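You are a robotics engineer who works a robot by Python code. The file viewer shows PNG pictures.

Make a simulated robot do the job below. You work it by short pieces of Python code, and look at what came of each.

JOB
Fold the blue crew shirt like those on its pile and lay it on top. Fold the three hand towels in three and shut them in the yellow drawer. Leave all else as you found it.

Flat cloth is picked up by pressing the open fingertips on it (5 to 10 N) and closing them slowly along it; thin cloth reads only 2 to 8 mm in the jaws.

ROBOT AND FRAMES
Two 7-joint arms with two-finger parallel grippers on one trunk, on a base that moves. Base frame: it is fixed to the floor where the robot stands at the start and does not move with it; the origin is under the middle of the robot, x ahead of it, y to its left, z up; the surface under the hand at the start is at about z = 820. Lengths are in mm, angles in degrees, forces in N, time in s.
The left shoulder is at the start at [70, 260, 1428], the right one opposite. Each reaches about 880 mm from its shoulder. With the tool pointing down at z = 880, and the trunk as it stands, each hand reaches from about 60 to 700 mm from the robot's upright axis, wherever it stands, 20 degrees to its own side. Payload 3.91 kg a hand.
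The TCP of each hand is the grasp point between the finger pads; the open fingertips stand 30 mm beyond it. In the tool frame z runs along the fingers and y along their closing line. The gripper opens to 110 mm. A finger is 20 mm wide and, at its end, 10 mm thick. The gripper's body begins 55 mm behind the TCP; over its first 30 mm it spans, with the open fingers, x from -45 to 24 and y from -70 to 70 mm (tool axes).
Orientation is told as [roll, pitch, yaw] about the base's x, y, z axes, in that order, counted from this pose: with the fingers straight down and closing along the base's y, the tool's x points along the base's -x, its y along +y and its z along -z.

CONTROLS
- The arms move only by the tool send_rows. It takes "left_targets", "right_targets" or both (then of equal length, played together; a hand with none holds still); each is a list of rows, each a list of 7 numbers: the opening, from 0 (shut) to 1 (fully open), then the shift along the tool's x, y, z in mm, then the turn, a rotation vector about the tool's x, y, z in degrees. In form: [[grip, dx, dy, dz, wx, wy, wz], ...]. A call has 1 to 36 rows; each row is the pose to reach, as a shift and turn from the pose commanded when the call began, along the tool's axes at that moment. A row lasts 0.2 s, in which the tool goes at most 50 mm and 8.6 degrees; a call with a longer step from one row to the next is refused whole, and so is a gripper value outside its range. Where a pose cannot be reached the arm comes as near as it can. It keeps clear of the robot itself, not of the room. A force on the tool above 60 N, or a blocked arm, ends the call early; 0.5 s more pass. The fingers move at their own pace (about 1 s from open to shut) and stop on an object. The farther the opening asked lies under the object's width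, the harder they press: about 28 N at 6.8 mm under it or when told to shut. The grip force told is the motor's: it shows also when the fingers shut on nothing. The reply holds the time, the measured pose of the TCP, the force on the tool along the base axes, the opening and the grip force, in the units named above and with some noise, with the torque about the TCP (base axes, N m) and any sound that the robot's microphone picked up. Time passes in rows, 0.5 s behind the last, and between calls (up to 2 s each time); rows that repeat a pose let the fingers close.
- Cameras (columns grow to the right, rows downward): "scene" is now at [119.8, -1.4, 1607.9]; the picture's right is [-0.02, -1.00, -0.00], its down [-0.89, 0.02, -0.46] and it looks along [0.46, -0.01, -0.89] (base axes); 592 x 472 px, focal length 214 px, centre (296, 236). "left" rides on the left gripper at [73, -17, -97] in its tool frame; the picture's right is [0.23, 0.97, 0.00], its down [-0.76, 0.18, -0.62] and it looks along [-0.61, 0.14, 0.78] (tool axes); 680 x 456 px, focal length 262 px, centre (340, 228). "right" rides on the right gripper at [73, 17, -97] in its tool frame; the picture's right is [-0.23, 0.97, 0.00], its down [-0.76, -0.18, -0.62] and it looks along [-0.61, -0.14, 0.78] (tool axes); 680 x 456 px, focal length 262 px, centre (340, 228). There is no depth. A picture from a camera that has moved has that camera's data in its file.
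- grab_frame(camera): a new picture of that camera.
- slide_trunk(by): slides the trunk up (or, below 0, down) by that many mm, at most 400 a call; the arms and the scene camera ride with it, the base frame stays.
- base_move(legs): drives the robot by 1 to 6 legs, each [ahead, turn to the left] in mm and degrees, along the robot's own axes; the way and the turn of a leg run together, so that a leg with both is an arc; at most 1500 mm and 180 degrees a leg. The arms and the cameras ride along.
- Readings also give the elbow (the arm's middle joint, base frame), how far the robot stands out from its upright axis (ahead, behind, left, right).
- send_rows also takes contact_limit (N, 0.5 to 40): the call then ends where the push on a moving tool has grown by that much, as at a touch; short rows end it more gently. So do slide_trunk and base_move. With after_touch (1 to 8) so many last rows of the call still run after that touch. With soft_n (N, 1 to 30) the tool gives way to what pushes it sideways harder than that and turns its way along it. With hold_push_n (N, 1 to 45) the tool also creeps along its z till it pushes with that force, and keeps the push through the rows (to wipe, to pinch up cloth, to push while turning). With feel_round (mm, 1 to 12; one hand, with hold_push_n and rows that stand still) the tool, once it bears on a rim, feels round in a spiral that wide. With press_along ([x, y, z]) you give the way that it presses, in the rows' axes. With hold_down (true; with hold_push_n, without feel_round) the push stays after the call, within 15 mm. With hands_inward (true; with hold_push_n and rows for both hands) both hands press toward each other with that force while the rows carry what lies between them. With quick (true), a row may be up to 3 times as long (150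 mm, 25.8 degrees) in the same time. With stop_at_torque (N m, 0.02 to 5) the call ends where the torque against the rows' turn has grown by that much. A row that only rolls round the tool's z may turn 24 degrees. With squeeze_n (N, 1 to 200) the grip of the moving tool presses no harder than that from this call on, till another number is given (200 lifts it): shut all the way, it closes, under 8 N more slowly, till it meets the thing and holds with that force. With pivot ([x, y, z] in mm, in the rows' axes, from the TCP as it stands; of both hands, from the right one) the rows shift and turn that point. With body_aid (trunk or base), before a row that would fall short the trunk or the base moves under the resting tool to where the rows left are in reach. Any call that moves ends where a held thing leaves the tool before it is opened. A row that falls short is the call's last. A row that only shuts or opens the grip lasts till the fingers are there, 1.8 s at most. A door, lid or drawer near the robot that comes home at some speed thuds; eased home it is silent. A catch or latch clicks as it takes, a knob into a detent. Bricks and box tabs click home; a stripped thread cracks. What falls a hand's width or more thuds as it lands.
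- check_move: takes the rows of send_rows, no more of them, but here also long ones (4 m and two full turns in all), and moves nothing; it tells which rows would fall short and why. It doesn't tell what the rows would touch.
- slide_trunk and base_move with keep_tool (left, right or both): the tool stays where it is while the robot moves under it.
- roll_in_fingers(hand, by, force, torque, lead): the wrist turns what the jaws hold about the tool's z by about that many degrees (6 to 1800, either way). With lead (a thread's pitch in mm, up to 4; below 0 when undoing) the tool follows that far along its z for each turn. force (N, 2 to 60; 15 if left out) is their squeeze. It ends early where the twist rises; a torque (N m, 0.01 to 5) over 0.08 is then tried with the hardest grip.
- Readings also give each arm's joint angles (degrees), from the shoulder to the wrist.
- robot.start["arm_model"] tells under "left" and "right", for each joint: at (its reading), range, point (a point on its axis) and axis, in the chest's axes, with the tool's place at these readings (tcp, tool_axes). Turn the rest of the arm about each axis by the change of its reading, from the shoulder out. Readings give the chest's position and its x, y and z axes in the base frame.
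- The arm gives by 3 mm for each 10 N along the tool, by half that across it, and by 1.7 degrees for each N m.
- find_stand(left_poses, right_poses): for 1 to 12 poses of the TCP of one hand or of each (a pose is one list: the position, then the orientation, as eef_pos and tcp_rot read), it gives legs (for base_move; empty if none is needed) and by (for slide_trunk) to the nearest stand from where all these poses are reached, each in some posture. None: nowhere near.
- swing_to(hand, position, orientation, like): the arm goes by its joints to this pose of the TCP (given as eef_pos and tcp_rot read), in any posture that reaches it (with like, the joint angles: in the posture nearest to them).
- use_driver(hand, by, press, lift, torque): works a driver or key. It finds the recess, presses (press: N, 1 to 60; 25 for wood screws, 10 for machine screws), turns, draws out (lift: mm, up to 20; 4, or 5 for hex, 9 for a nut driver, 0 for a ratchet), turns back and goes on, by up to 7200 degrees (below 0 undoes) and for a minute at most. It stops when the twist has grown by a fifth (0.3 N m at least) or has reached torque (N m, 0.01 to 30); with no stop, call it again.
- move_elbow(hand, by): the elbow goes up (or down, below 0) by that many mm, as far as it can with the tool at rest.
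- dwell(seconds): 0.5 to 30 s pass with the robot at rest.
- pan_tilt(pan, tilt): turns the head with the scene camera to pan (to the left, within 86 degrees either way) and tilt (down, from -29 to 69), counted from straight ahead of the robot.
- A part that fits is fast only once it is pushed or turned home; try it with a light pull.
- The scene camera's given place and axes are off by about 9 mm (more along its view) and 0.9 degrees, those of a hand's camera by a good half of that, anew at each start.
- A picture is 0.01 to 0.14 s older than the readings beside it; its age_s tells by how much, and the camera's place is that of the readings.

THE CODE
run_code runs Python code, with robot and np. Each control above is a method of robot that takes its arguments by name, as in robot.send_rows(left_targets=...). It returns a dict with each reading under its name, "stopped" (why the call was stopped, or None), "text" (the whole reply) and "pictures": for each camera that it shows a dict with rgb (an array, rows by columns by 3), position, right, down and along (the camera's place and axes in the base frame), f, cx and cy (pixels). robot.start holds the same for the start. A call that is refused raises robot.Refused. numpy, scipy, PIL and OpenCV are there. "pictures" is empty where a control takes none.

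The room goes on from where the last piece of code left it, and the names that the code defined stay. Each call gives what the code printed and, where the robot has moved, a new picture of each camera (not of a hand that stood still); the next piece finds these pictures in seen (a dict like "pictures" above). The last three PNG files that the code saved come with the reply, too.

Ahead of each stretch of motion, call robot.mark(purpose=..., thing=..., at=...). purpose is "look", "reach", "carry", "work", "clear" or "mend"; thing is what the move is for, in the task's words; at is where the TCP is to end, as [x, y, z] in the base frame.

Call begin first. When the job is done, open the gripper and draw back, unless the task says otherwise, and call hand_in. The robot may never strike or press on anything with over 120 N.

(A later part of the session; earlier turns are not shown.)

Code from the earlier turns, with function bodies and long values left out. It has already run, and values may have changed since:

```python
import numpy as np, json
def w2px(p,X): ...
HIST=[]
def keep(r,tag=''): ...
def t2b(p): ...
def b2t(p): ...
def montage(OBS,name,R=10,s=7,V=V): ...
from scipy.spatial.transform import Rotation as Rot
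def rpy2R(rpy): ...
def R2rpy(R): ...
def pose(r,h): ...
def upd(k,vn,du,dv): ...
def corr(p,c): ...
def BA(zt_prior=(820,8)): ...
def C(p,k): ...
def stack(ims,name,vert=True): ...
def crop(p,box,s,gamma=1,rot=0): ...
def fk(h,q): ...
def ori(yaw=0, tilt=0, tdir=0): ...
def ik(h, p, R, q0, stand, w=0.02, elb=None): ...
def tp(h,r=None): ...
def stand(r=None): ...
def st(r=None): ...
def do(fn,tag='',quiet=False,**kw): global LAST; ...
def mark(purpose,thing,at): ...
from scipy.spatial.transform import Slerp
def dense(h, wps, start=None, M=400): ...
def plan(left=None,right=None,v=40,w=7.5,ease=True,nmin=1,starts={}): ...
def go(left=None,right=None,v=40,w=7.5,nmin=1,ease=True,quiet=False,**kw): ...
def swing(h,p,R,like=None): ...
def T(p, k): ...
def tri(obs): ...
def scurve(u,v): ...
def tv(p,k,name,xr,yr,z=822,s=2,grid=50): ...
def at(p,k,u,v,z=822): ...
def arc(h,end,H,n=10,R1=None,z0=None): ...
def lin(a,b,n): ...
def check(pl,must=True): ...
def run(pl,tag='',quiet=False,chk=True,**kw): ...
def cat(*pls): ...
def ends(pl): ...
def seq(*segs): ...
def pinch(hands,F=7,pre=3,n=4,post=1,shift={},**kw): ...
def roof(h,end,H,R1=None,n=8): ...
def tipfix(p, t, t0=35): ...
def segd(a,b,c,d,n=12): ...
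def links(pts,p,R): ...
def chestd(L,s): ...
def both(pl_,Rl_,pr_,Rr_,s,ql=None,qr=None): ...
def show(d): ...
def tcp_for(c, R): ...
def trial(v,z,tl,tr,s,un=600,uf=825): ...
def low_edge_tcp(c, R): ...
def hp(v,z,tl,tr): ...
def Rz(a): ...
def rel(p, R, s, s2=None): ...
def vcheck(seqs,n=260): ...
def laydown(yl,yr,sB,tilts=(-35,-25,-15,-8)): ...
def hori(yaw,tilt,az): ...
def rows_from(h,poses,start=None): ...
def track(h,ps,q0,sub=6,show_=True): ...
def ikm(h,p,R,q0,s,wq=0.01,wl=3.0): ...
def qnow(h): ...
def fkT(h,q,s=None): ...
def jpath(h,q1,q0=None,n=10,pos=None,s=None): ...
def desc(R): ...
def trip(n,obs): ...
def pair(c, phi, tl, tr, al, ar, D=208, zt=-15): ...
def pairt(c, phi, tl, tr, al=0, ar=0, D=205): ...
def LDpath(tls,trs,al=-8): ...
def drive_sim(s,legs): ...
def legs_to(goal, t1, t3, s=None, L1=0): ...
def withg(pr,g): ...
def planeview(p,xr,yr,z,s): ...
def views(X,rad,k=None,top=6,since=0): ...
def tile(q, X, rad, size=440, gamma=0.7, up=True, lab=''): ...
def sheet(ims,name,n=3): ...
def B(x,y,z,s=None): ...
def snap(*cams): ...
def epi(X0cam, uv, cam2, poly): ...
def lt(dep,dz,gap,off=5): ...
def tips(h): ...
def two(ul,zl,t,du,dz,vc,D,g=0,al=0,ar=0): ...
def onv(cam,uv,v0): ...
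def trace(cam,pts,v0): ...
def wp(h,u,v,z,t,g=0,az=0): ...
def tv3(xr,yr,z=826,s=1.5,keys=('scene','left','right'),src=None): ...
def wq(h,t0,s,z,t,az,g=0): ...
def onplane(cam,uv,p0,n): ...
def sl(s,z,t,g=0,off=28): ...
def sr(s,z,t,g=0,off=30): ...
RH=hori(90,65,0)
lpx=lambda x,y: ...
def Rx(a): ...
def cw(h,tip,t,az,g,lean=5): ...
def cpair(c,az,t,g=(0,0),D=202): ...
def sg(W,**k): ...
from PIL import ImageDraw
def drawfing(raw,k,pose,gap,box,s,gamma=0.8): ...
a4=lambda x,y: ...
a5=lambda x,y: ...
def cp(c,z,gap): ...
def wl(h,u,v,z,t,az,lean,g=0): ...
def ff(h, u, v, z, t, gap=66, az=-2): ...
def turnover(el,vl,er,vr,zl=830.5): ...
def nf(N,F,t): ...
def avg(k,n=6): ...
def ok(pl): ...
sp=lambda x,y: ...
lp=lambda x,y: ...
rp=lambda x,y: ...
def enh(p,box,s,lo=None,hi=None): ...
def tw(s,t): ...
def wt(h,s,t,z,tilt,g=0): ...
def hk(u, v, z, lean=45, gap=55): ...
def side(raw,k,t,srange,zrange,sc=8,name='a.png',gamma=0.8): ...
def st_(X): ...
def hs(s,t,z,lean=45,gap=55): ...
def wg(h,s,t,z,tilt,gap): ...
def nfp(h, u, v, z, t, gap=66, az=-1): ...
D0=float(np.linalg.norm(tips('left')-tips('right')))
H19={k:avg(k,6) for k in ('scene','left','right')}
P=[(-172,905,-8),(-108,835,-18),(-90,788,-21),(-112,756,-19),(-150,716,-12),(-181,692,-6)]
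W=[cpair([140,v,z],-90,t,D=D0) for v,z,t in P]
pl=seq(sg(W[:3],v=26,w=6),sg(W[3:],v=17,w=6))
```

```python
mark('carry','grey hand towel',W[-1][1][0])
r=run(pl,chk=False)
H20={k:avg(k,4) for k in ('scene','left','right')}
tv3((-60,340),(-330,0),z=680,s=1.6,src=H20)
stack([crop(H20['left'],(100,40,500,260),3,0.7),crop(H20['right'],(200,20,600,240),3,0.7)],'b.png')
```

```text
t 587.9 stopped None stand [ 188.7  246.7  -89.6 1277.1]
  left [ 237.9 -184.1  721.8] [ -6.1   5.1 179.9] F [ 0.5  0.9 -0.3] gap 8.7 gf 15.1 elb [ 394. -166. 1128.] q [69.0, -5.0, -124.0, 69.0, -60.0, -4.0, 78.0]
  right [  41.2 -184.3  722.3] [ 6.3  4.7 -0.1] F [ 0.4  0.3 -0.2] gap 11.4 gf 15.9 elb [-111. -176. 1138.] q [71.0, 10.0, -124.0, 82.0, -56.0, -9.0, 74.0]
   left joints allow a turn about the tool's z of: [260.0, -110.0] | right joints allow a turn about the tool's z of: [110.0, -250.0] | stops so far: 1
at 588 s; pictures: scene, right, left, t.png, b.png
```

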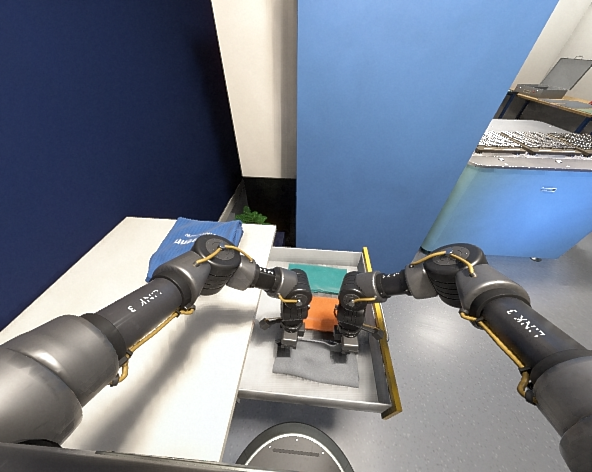

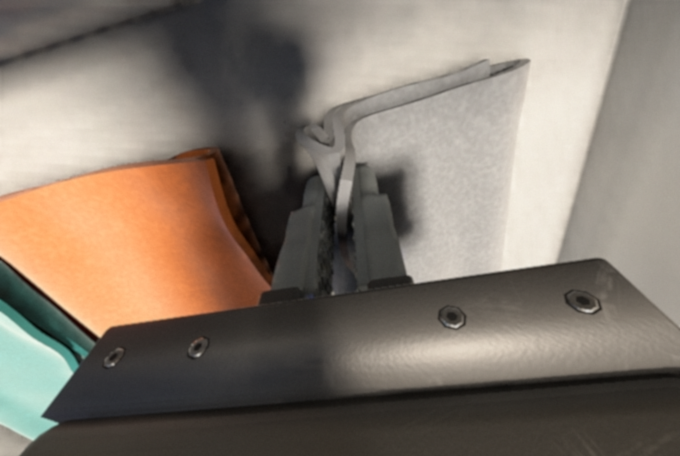

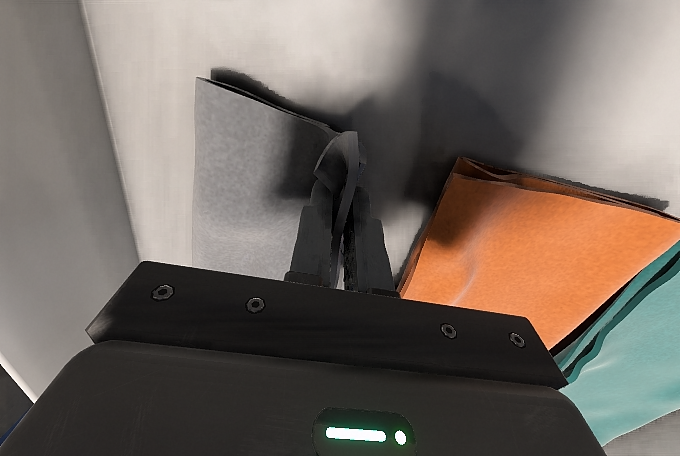

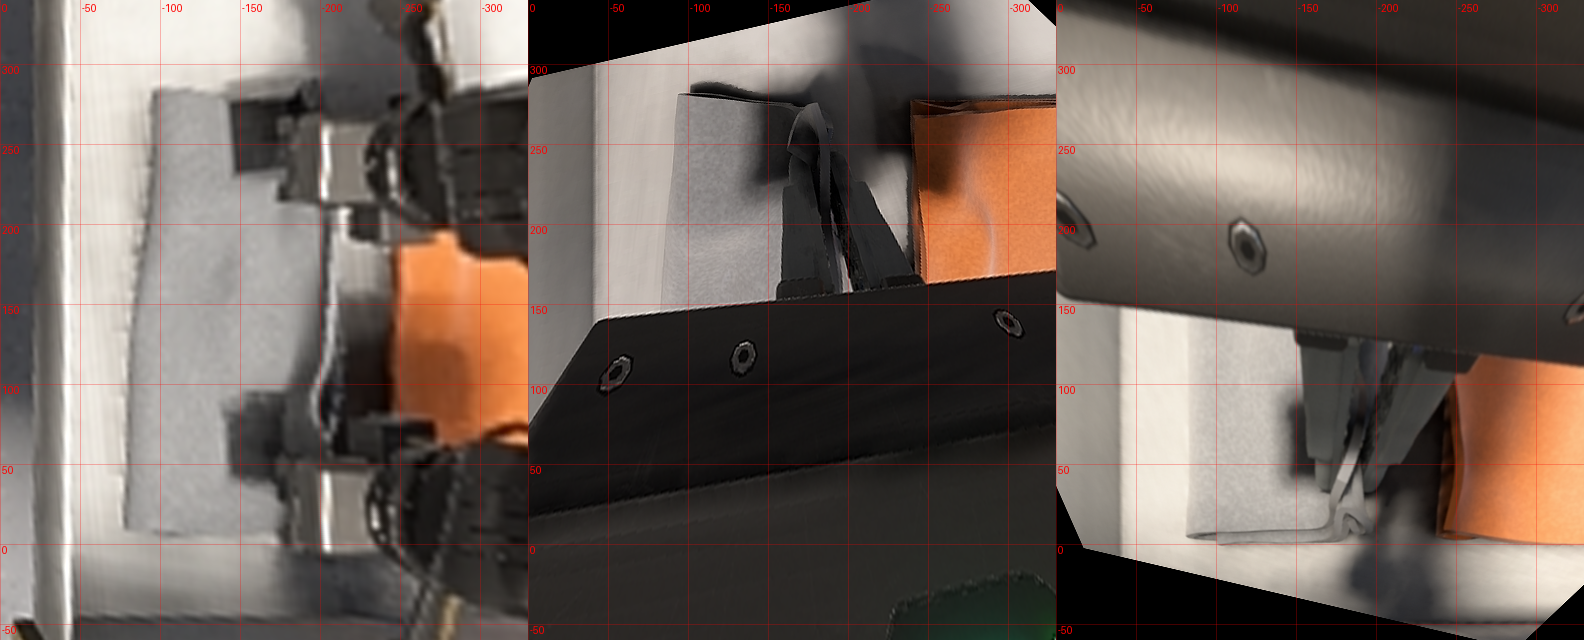

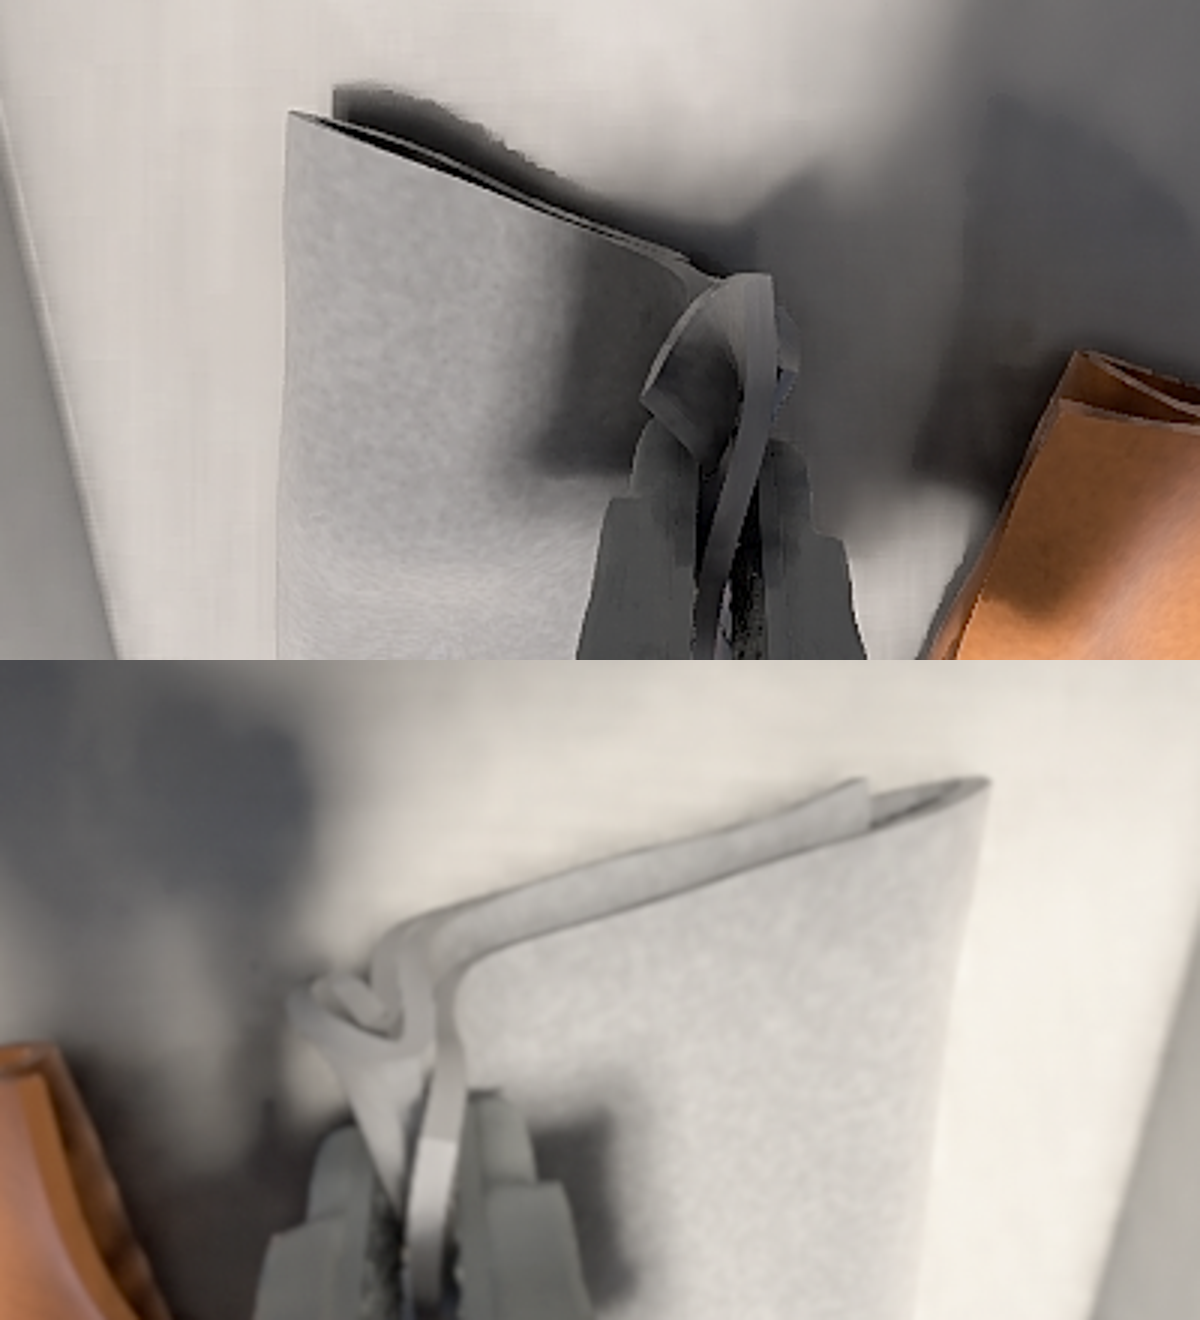

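```python
W1=[cpair([140,-184,686],-90,-4,D=D0),cpair([140,-203,688],-90,0,(0.4,0.4),D=D0)]
W2=[cpair([140,-217,702],-90,6,(0.5,0.5),D=D0),cpair([140,-265,707],-90,8,(0.5,0.5),D=D0)]
W3=[cpair([140,-280,770],-90,5,(0.5,0.5),D=D0)]
pl=seq(sg(W1,v=5,w=3,ease=False),sg(W2,v=11,w=5,ease=False),sg(W3,v=26))
mark('clear','grey hand towel',W3[-1][1][0])
r=run(pl)
H21={k:avg(k,4) for k in ('scene','left','right')}
tv3((-60,340),(-420,0),z=682,s=1.4,src=H21)
stack([crop(H21['left'],(30,20,430,240),3,0.7),crop(H21['right'],(250,0,650,220),3,0.8)],'b.png')
```

```text
check n=15: every row is in reach
t 591.3 stopped None stand [ 188.9  246.5  -89.6 1277.5]
  left [ 239.3 -277.   799.6] [  5.2   4.8 180. ] F [-0.2  0.  -0.1] gap 55.4 gf 0.1 elb [ 405. -187. 1187.] q [78.0, -3.0, -120.0, 70.0, -62.0, -8.0, 76.0]
  right [  42.5 -276.8  800.1] [-5.6  5.3  0.2] F [-0.   0.1 -0.6] gap 54.5 gf 0.0 elb [-115. -195. 1200.] q [80.0, 11.0, -122.0, 83.0, -59.0, -12.0, 74.0]
   left joints allow a turn about the tool's z of: [260.0, -110.0] | right joints allow a turn about the tool's z of: [110.0, -250.0] | stops so far: 1
at 591 s; pictures: scene, right, left, t.png, b.png
```

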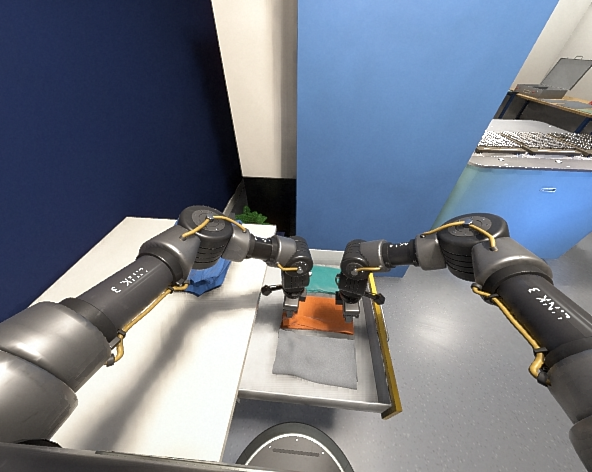

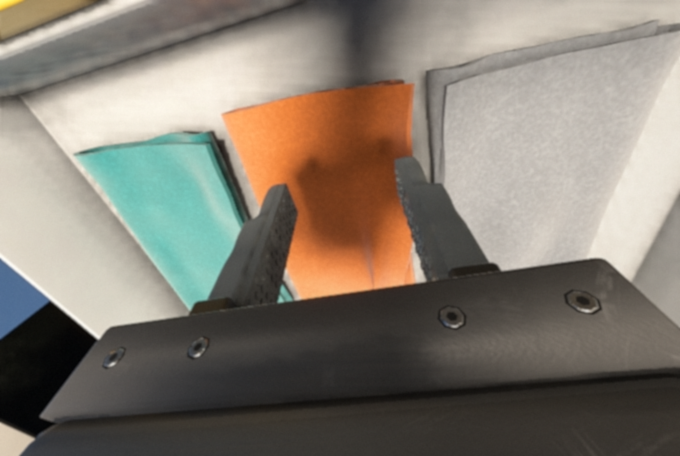

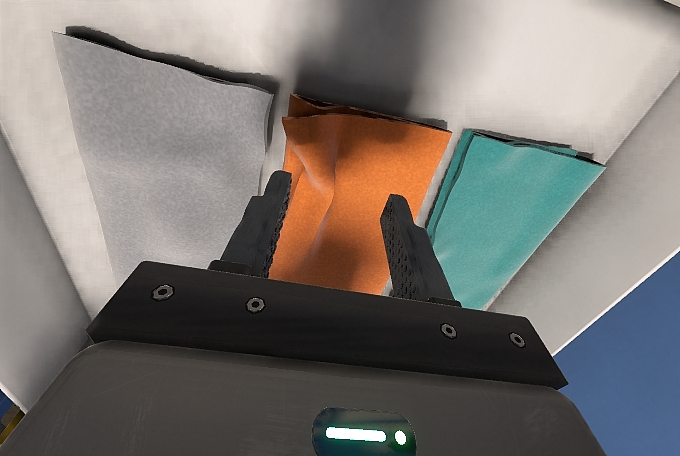

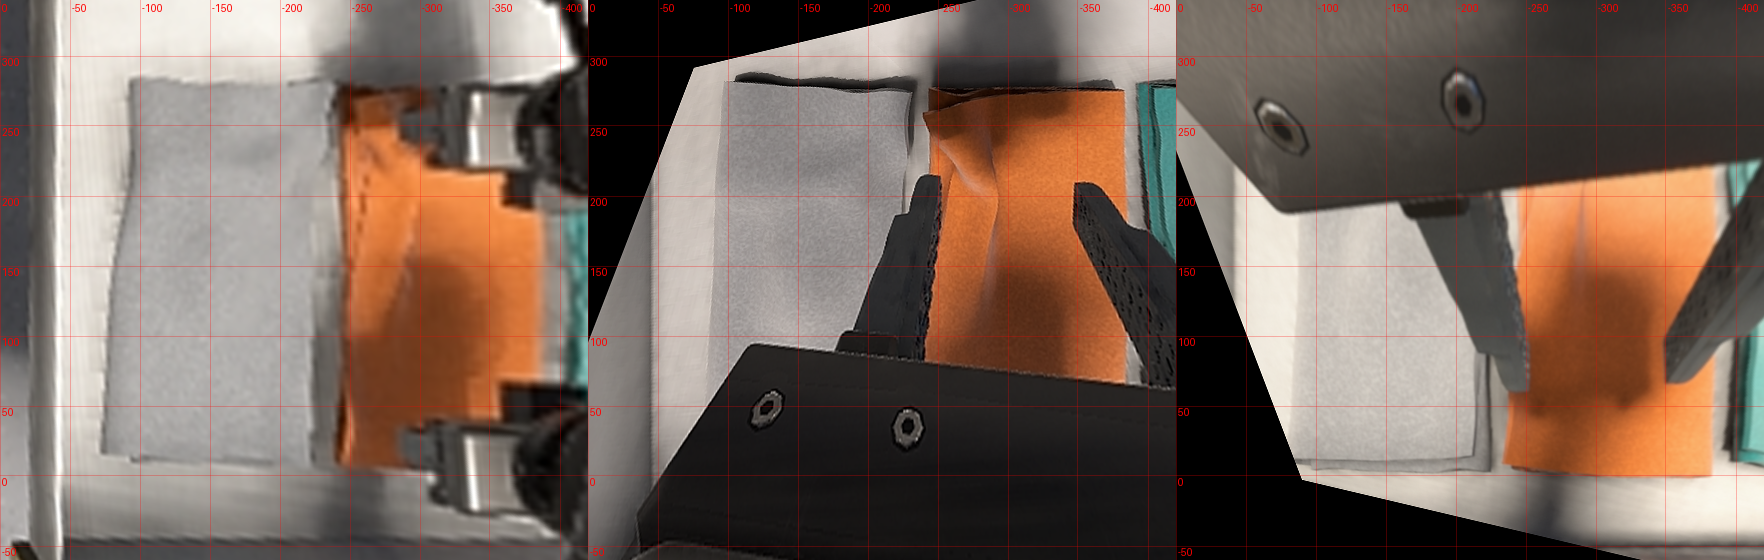

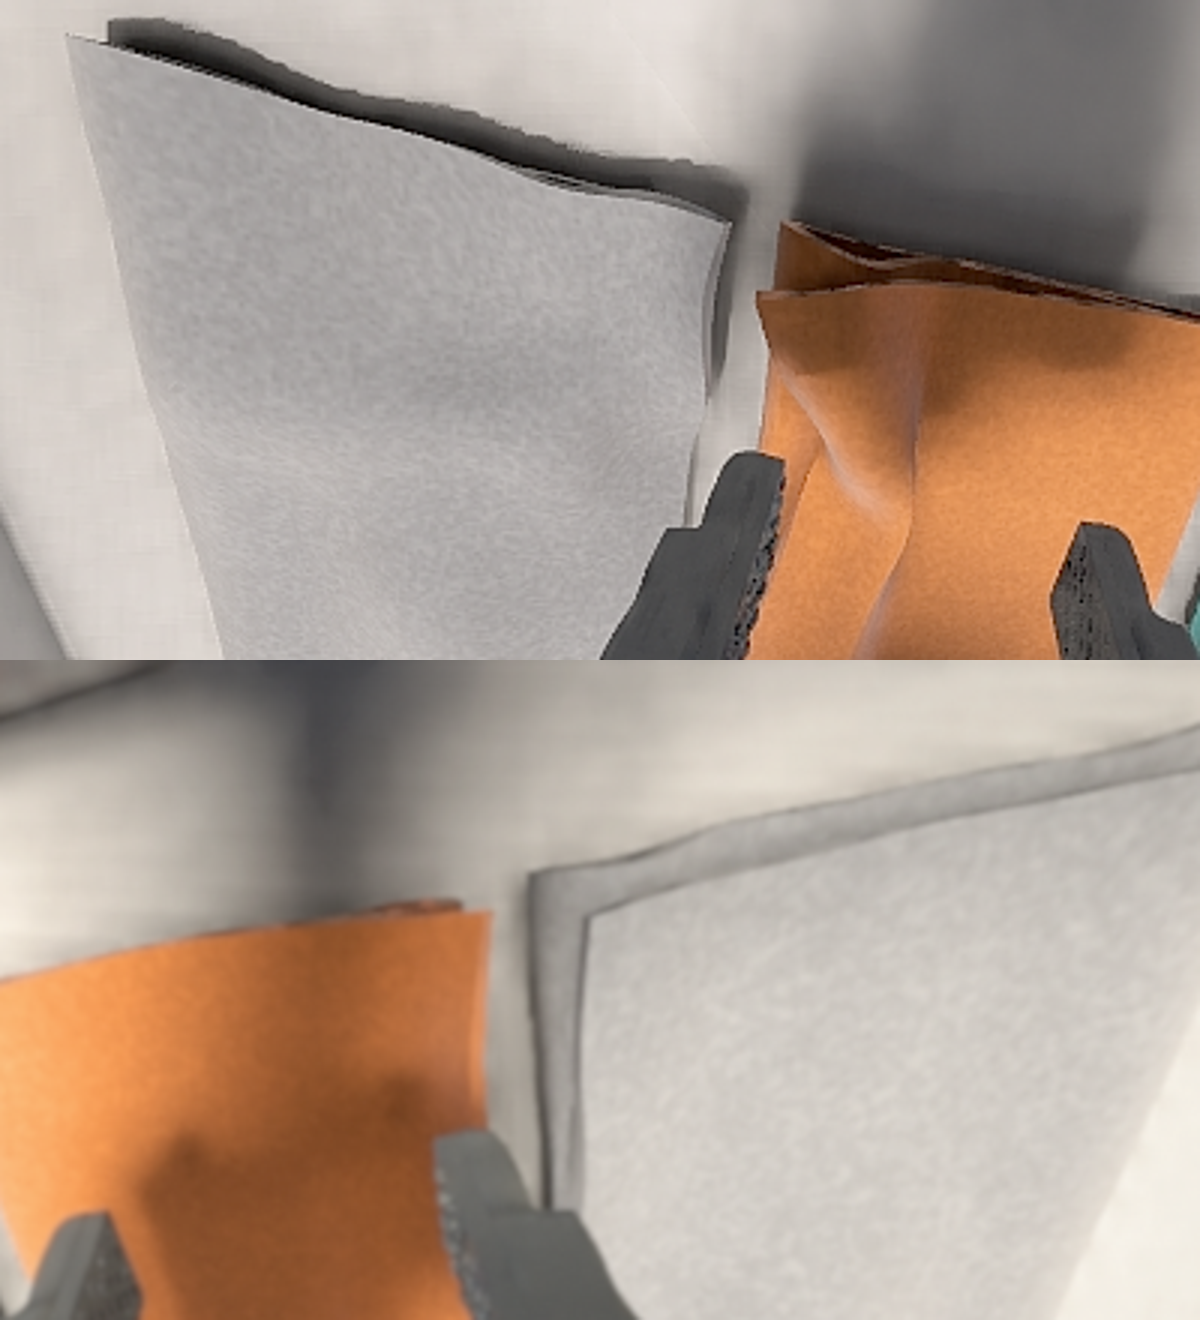

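```python
H21={k:avg(k,8) for k in ('scene','left','right')}
crop(H21['left'],(255,70,425,290),5,0.7).save('a.png')
crop(H21['scene'],(265,285,370,350),11,0.8).save('b.png')
crop(H20['left'],(390,140,640,340),4,0.7).save('c.png')
print(T(H21['left'],'L')['position'],T(H21['scene'],'S')['position'],T(H21['right'],'R')['position'])
```

```text
[ 309.29473501 -248.31435849  903.08773255] [ 189.95420483  108.87578483 1477.32344891] [ -16.88046668 -253.64365842  893.59736942]
at 591 s; pictures: a.png, b.png, c.png
```

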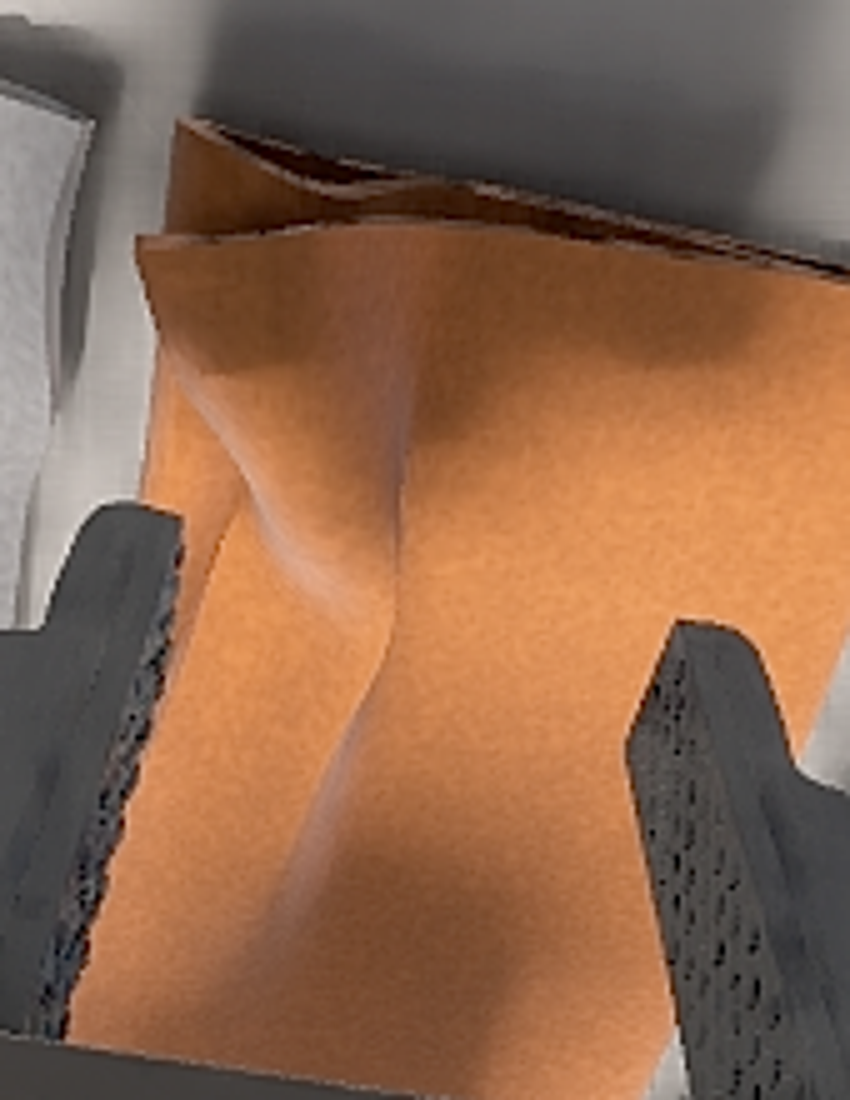

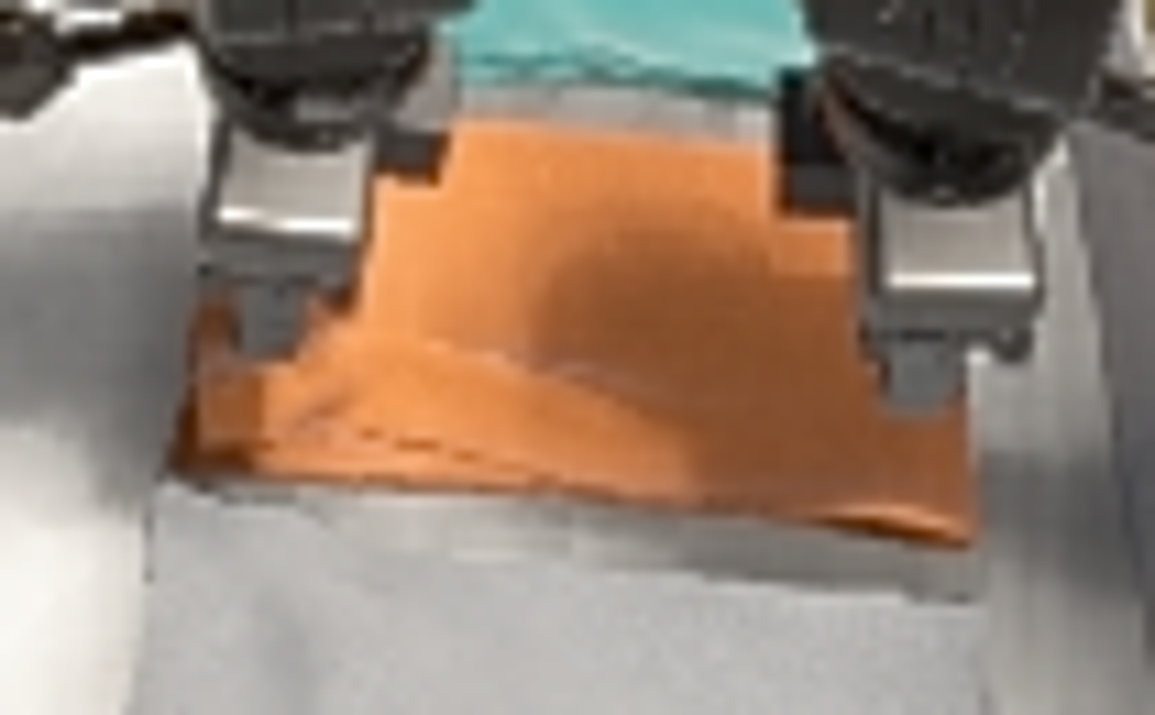

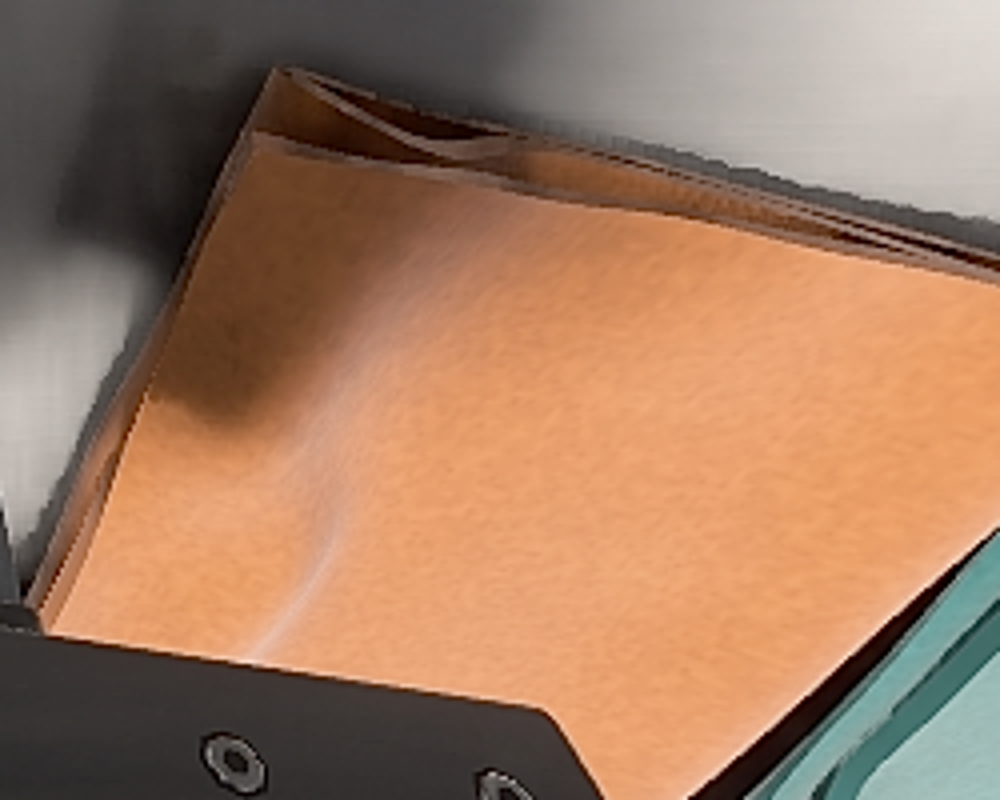

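```python
S=T(H21['scene'],'S'); Lc=T(H21['left'],'L'); Rc=T(H21['right'],'R')
trip('apex',[(S,(297.7,315.5)),(Lc,(333,198))]); trip('corner',[(S,(283.2,325.3)),(Lc,(282.4,117.6))]); trip('foldcorner',[(S,(280.7,327.6)),(Lc,(290.6,94))])
L0=T(H20['left'],'L')
trip('foldcorner2',[(L0,(390+277/4,140+68/4)),(Lc,(290.6,94))])
print(RH.round(2))
for tag,rr in HIST:
    if 298<rr['time']<333: print(tag,rr['time'],stand(rr).round(0),tp('right',rr)[0].round(),rr['right_finger_gap'],np.round(rr['right_joint angles']).tolist(),tp('left',rr)[0].round(),(rr['stopped'] or '')[:60])
```

```text
apex [ 213.2 -284.1  710.9] [[0.5, -0.9], [-3.4, -3.2]]
corner [ 264.8 -240.3  706.6] [[0.0, -0.0], [-0.1, -0.1]]
foldcorner [ 276.2 -243.7  677.7] [[-0.1, 0.0], [0.1, 0.4]]
foldcorner2 [ 275.5 -243.4  671.1] [[-0.1, 0.0], [-0.0, -0.0]]
[[-0.   -0.42  0.91]
 [-1.    0.    0.  ]
 [-0.   -0.91 -0.42]]
Traceback (most recent call last):
  File "code275", line 8, in <module>
    if 298<rr['time']<333: print(tag,rr['time'],stand(rr).round(0),tp('right',rr)[0].round(),rr['right_finger_gap'],np.round(rr['right_joint angles']).tolist(),tp('left',rr)[0].round(),(rr['stopped'] or '')[:60])
           ~~^^^^^^^^
KeyError: 'time'
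at 591 s; pictures: none, as the robot has not moved
```

```python
def nl(u,v,z,t=8,gap=55):
    # left hand: near finger's tip centre at (u,v,z), robot facing -v
    R=Rz(-90)@Rx(5)@ori(-90,t,0); y=R[:,1]*np.sign(-R[1,1])
    return (np.array([u,v,z],float)+y*(gap/2+5)-R[:,2]*30,R,gap/110)
pl=seq(dict(left=[nl(222,-284,718)],v=24),dict(left=[nl(222,-279,703),nl(222,-272,693),nl(222,-263,691)],v=7,ease=False),dict(left=[nl(222,-259,715),nl(232,-250,775)],v=22))
mark('mend','orange hand towel',nl(222,-263,691)[0])
r=run(pl)
H22={k:avg(k,6) for k in ('scene','left','right')}
crop(H22['left'],(200,50,480,290),4,0.7).save('a.png')
crop(H22['scene'],(265,285,370,350),11,0.8).save('b.png')
```

```text
check n=16: every row is in reach
t 594.9 stopped None stand [ 188.5  246.5  -89.6 1277.2]
  left [ 228.5 -278.1  809.6] [   7.7    5.1 -179.8] F [-0.2  0.  -0.1] gap 55.4 gf 0.0 elb [ 405. -185. 1180.] q [77.0, -3.0, -114.0, 71.0, -67.0, -14.0, 76.0]
  right [  42.3 -276.8  799.8] [-5.6  5.3  0.2] F [ 0.2 -0.2 -0.2] gap 54.5 gf 0.2 elb [-115. -195. 1199.] q [81.0, 11.0, -122.0, 83.0, -59.0, -12.0, 74.0]
   left joints allow a turn about the tool's z of: [260.0, -110.0] | stops so far: 1
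at 595 s; pictures: scene, left, a.png, b.png
```

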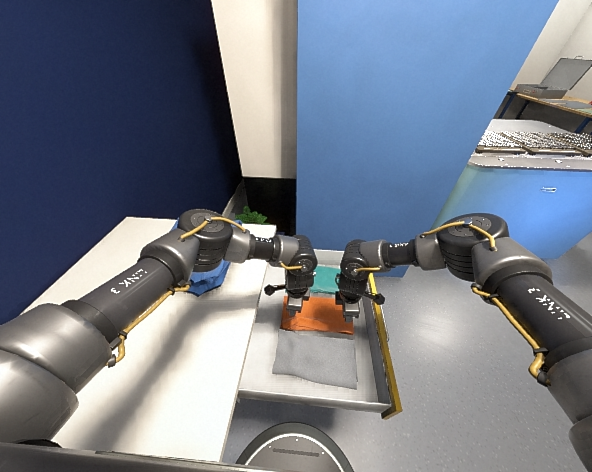

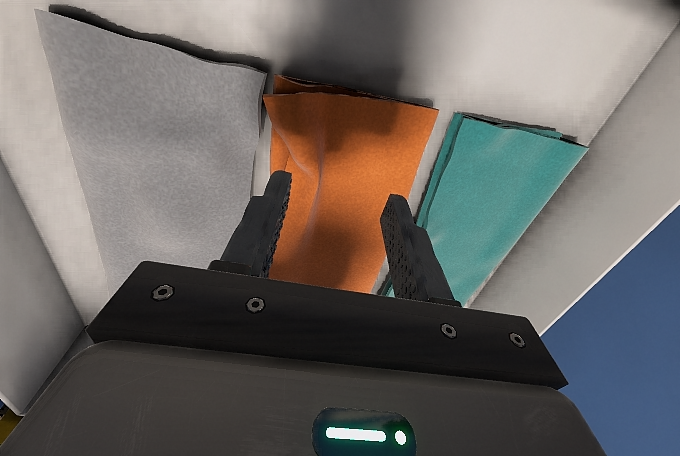

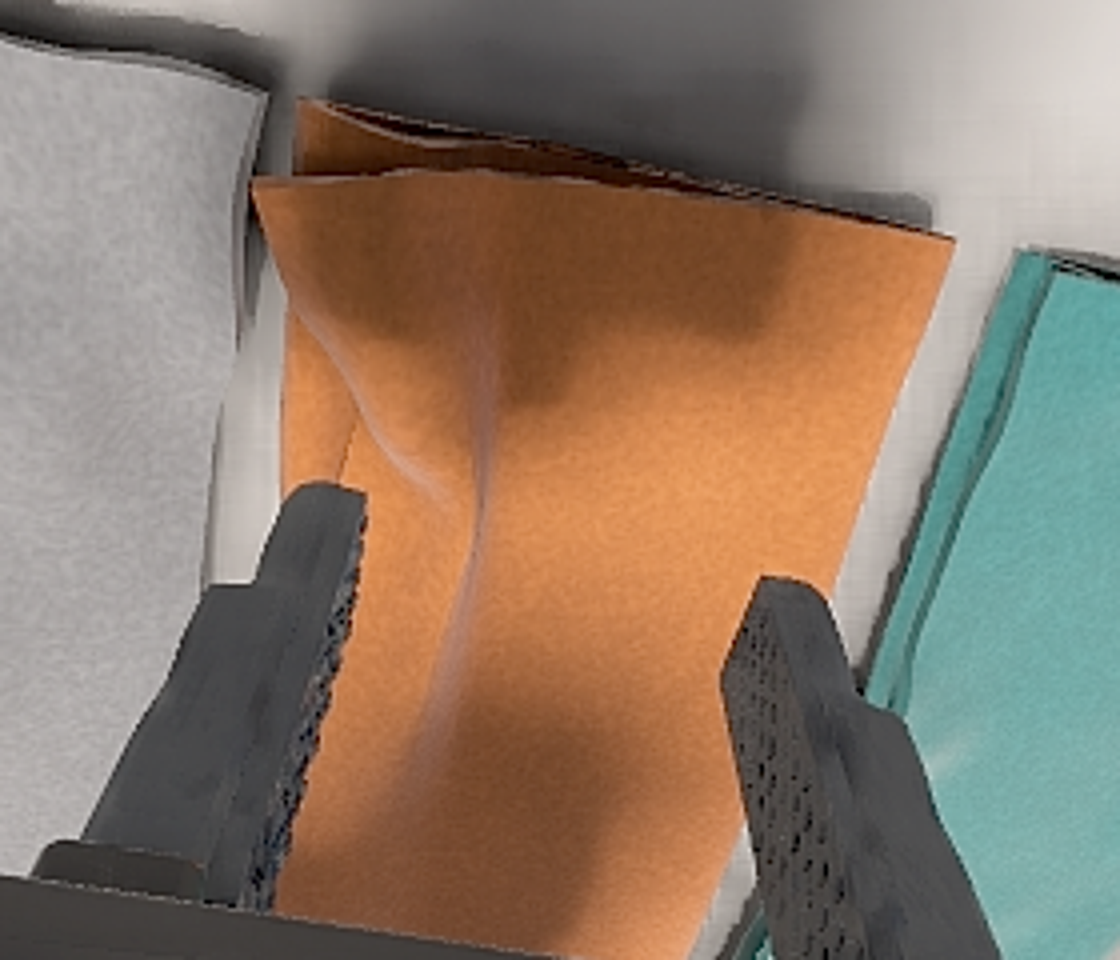

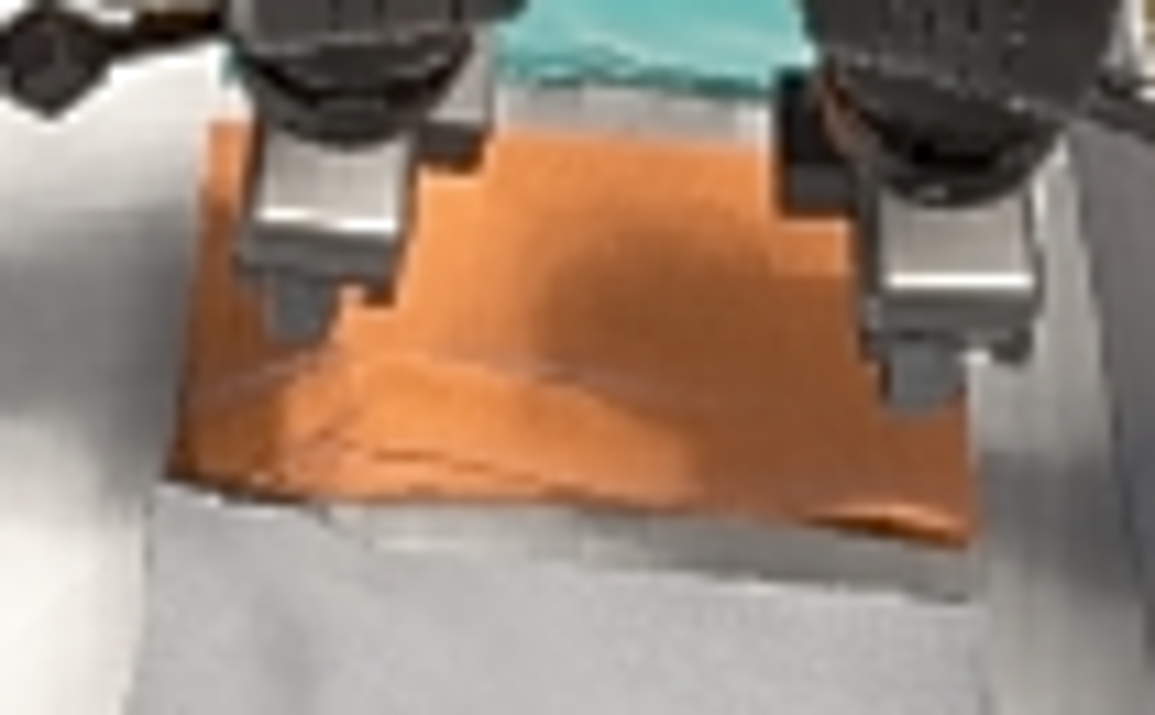

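```python
S=T(H22['scene'],'S'); Lc=T(H22['left'],'L')
print(epi(Lc,(320,180),S,[(265+x/11,285+y/11) for x,y in [(200,405),(300,375),(400,358),(520,368),(620,385)]]))
print(epi(Lc,(263.2,95),S,[(265+x/11,285+y/11) for x,y in [(185,470),(230,465),(300,460)]]))
for tag,rr in HIST:
    if 'time' in rr and 298<rr['time']<333: print(tag,rr['time'],stand(rr).round(0),tp('right',rr)[0].round(),rr['right_finger_gap'],np.round(rr['right_joint angles']).tolist(),tp('left',rr)[0].round(),(rr['stopped'] or '')[:60])
```

```text
(array([ 200.61227807, -284.55435989,  688.45812312]), np.float64(0.020890578143005503))
(array([ 264.98504271, -231.45006977,  706.79910165]), np.float64(0.007176217641872394))
send_rows 301.1 [ 189.  209.   -0. 1270.] [595.  41. 892.] 0.0 [91.0, 20.0, -118.0, 116.0, -66.0, -7.0, 73.0] [524. 249. 891.] 
base_move 304.9 [ 189.  209.  -79. 1270.] [ 110. -223.  892.] 0.0 [91.0, 20.0, -117.0, 116.0, -66.0, -7.0, 74.0] [ 298. -110.  891.] 
send_rows 308.0 [ 189.  209.  -79. 1270.] [ 275. -300.  712.] 35.0 [50.0, 17.0, -115.0, 56.0, 14.0, 25.0, -31.0] [ 298. -110.  891.] 
send_rows 309.0 [ 189.  209.  -79. 1270.] [ 307. -302.  700.] 35.0 [48.0, 11.0, -113.0, 47.0, 13.0, 28.0, -30.0] [ 298. -110.  891.] 
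send_rows 310.3 [ 189.  209.  -79. 1270.] [ 307. -302.  700.] 11.8 [48.0, 11.0, -113.0, 48.0, 13.0, 28.0, -30.0] [ 298. -110.  891.] 
send_rows 313.7 [ 189.  209.  -79. 1270.] [  61. -301.  700.] 11.8 [45.0, 37.0, -114.0, 58.0, 18.0, 43.0, -37.0] [ 299. -110.  891.] 
send_rows 320.9 [ 189.  208.  -79. 1270.] [-108. -301.  700.] 11.8 [36.0, 44.0, -104.0, 38.0, 20.0, 68.0, -38.0] [ 299. -111.  891.] 
send_rows 322.5 [ 189.  208.  -79. 1270.] [-123. -301.  701.] 11.8 [35.0, 43.0, -101.0, 34.0, 20.0, 72.0, -39.0] [ 298. -111.  891.] stopped in row 4 (right hand): the force on the tool changed
send_rows 327.2 [ 188.  209.  -79. 1270.] [ 140. -260.  907.] 59.8 [91.0, 16.0, -114.0, 113.0, -72.0, -14.0, 77.0] [ 309. -158.  910.] 
base_move 331.2 [ 189.  209.    1. 1270.] [642.  75. 907.] 59.8 [92.0, 16.0, -115.0, 113.0, -71.0, -14.0, 77.0] [571. 261. 910.] 
send_rows 332.5 [ 189.  209.    1. 1270.] [636.  69. 865.] 66.5 [87.0, 17.0, -117.0, 111.0, -68.0, -19.0, 74.0] [570. 254. 865.]
at 595 s; pictures: none, as the robot has not moved
```

```python
def hp(u,v,back,g,tilt,az):
    R=hori(90,tilt,az); return (np.array([u,v,695.])-R[:,2]*(12+back),R,g)
def path(v,tilt,az):
    R0=tp('right')[1]; R1=hori(90,tilt,az); sl=Slerp([0,1],Rot.from_matrix([R0,R1]))
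    f=lambda c,s,g:(tcp_for(c,sl(s).as_matrix()),sl(s).as_matrix(),g)
    return [f([25,v,845],0.18,0.45),f([-85,v,852],0.52,0.35),f([-160,v,785],0.85,0.3),hp(-112,v,55,0.3,tilt,az)]
for v,tilt,az in ((-301,60,0),(-275,58,-10),(-265,55,-12),(-262,55,-18)):
    WR=path(v,tilt,az)
    print(v,tilt,az,ok(plan(right=WR+[hp(-112,v,0,0.3,tilt,az),hp(321,v,0,0.3,tilt,az)],v=45,w=8)))
```

```text
-301 60 0 (False, 'check n=26: right hand would fall short: row 14, 15, 16, 24, 25, 26 (row 14: the arm is stretched; short by 15.0 mm and 3.0 degrees; the last pose is in reach with the trunk moved by -450.0 mm; with body_aid the robot looks for a place from which the rows are in reach)\n')
-275 58 -10 (True, 'check n=25: every row is in reach\n')
-265 55 -12 (False, 'check n=24: right hand would fall short: row 24 (row 24: the arm would meet the other arm; short by 8.0 mm and 0.0 degrees; the last pose is in reach with the trunk moved by -550.0 mm; with body_aid the robot looks for a place from which the rows are in reach)\n')
-262 55 -18 (False, 'check n=24: right hand would fall short: row 24 (row 24: the arm would meet the other arm; short by 8.0 mm and 0.0 degrees; the last pose is in reach with the trunk moved by 50.0 mm; with body_aid the robot looks for a place from which the rows are in reach)\n')
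at 595 s; pictures: scene
```

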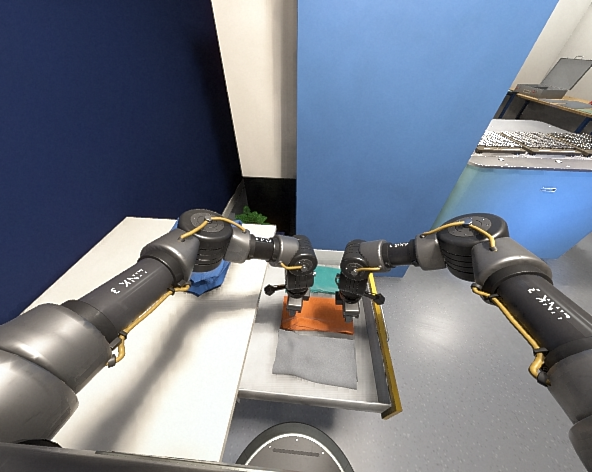

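```python
Rh=hori(90,58,0)
for a in (11,-11):
    Rt=Rh@Rot.from_euler('y',a,degrees=True).as_matrix()
    if Rt[1,2]<0: RG=Rt
print(RG.round(2))
def hq(u,v,back,g): return (np.array([u,v,695.])-RG[:,2]*(12+back),RG,g)
VH=-276
R0=tp('right')[1]; sl=Slerp([0,1],Rot.from_matrix([R0,RG]))
f=lambda c,s,g:(tcp_for(c,sl(s).as_matrix()),sl(s).as_matrix(),g)
WR=[f([25,VH,845],0.18,0.45),f([-85,VH+5,852],0.52,0.35),f([-160,VH+10,785],0.85,0.3),hq(-112,VH,50,0.3)]
WL=[cw('left',[245,-255,880],4,-90,0.55),cw('left',[400,-110,990],0,-80,0.7)]
pl=plan(left=WL,right=WR,v=40,w=7.5)
print(ok(plan(left=WL+[WL[-1]]*2,right=WR+[hq(-112,VH,0,0.3),hq(322,VH,0,0.3)],v=48,w=8.4)))
mark('reach','yellow drawer',WR[-1][0])
r=run(pl)
```

```text
[[-0.16 -0.53  0.83]
 [-0.98  0.   -0.19]
 [ 0.1  -0.85 -0.52]]
(True, 'check n=24: every row is in reach\n')
check n=17: every row is in reach
t 598.8 stopped None stand [ 188.2  246.6  -89.6 1277.9]
  left [ 397.  -110.2 1019.5] [   0.2    5.1 -170. ] F [0.5 0.3 0. ] gap 76.5 gf 0.1 elb [ 581. -160. 1386.] q [110.0, 24.0, -116.0, 140.0, -69.0, 1.0, 121.0]
  right [-163.9 -263.4  726.6] [-58.5   5.3  80.6] F [ 0.3 -0.8 -1.1] gap 33.5 gf 0.1 elb [-306.  -43. 1073.] q [49.0, 43.0, -114.0, 47.0, 14.0, 55.0, -41.0]
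   left joints allow a turn about the tool's z of: [290.0, -50.0] | right joints allow a turn about the tool's z of: [280.0, -170.0] | stops so far: 1
at 599 s; pictures: scene, right, left
```

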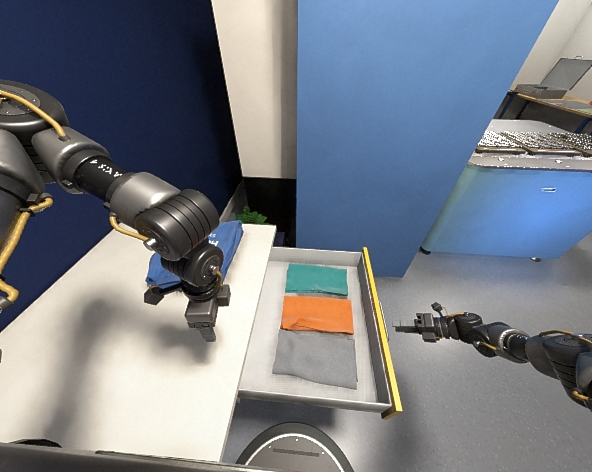

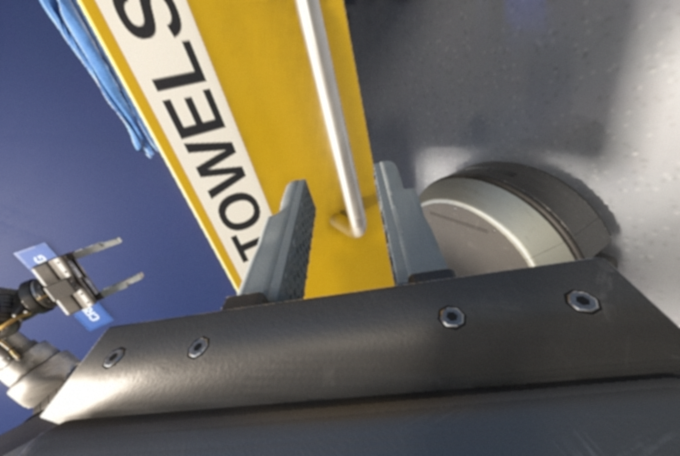

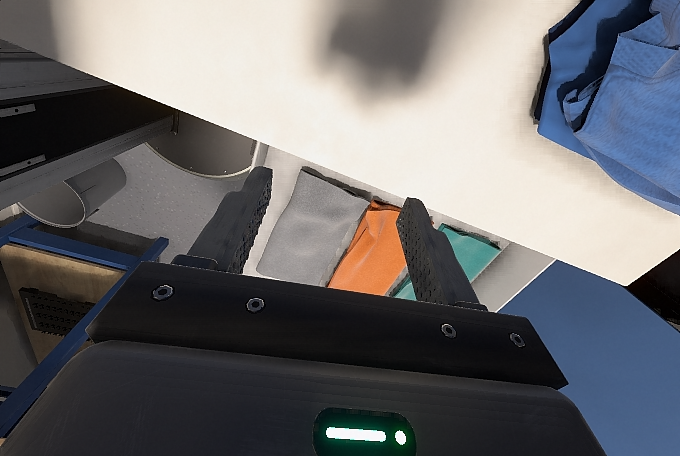

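```python
H23={k:avg(k,8) for k in ('scene','left','right')}
tv(H23['scene'],'S','a.png',(-140,380),(-620,0),z=683,s=2,grid=50)
Rc=T(H23['right'],'R'); S=T(H23['scene'],'S')
im=crop(H23['right'],(200,0,480,300),3,0.9); d=ImageDraw.Draw(im)
pts=[tuple((w2px(Rc,[-112,v,695])[0]-[200,0])*3) for v in (-221,-276,-340)]
d.line(pts,fill='red',width=2)
for q in pts: d.ellipse([q[0]-5,q[1]-5,q[0]+5,q[1]+5],outline='red')
im.save('b.png')
crop(H23['left'],(230,140,530,310),4,0.8).save('c.png')
```

```text
at 599 s; pictures: a.png, b.png, c.png
```

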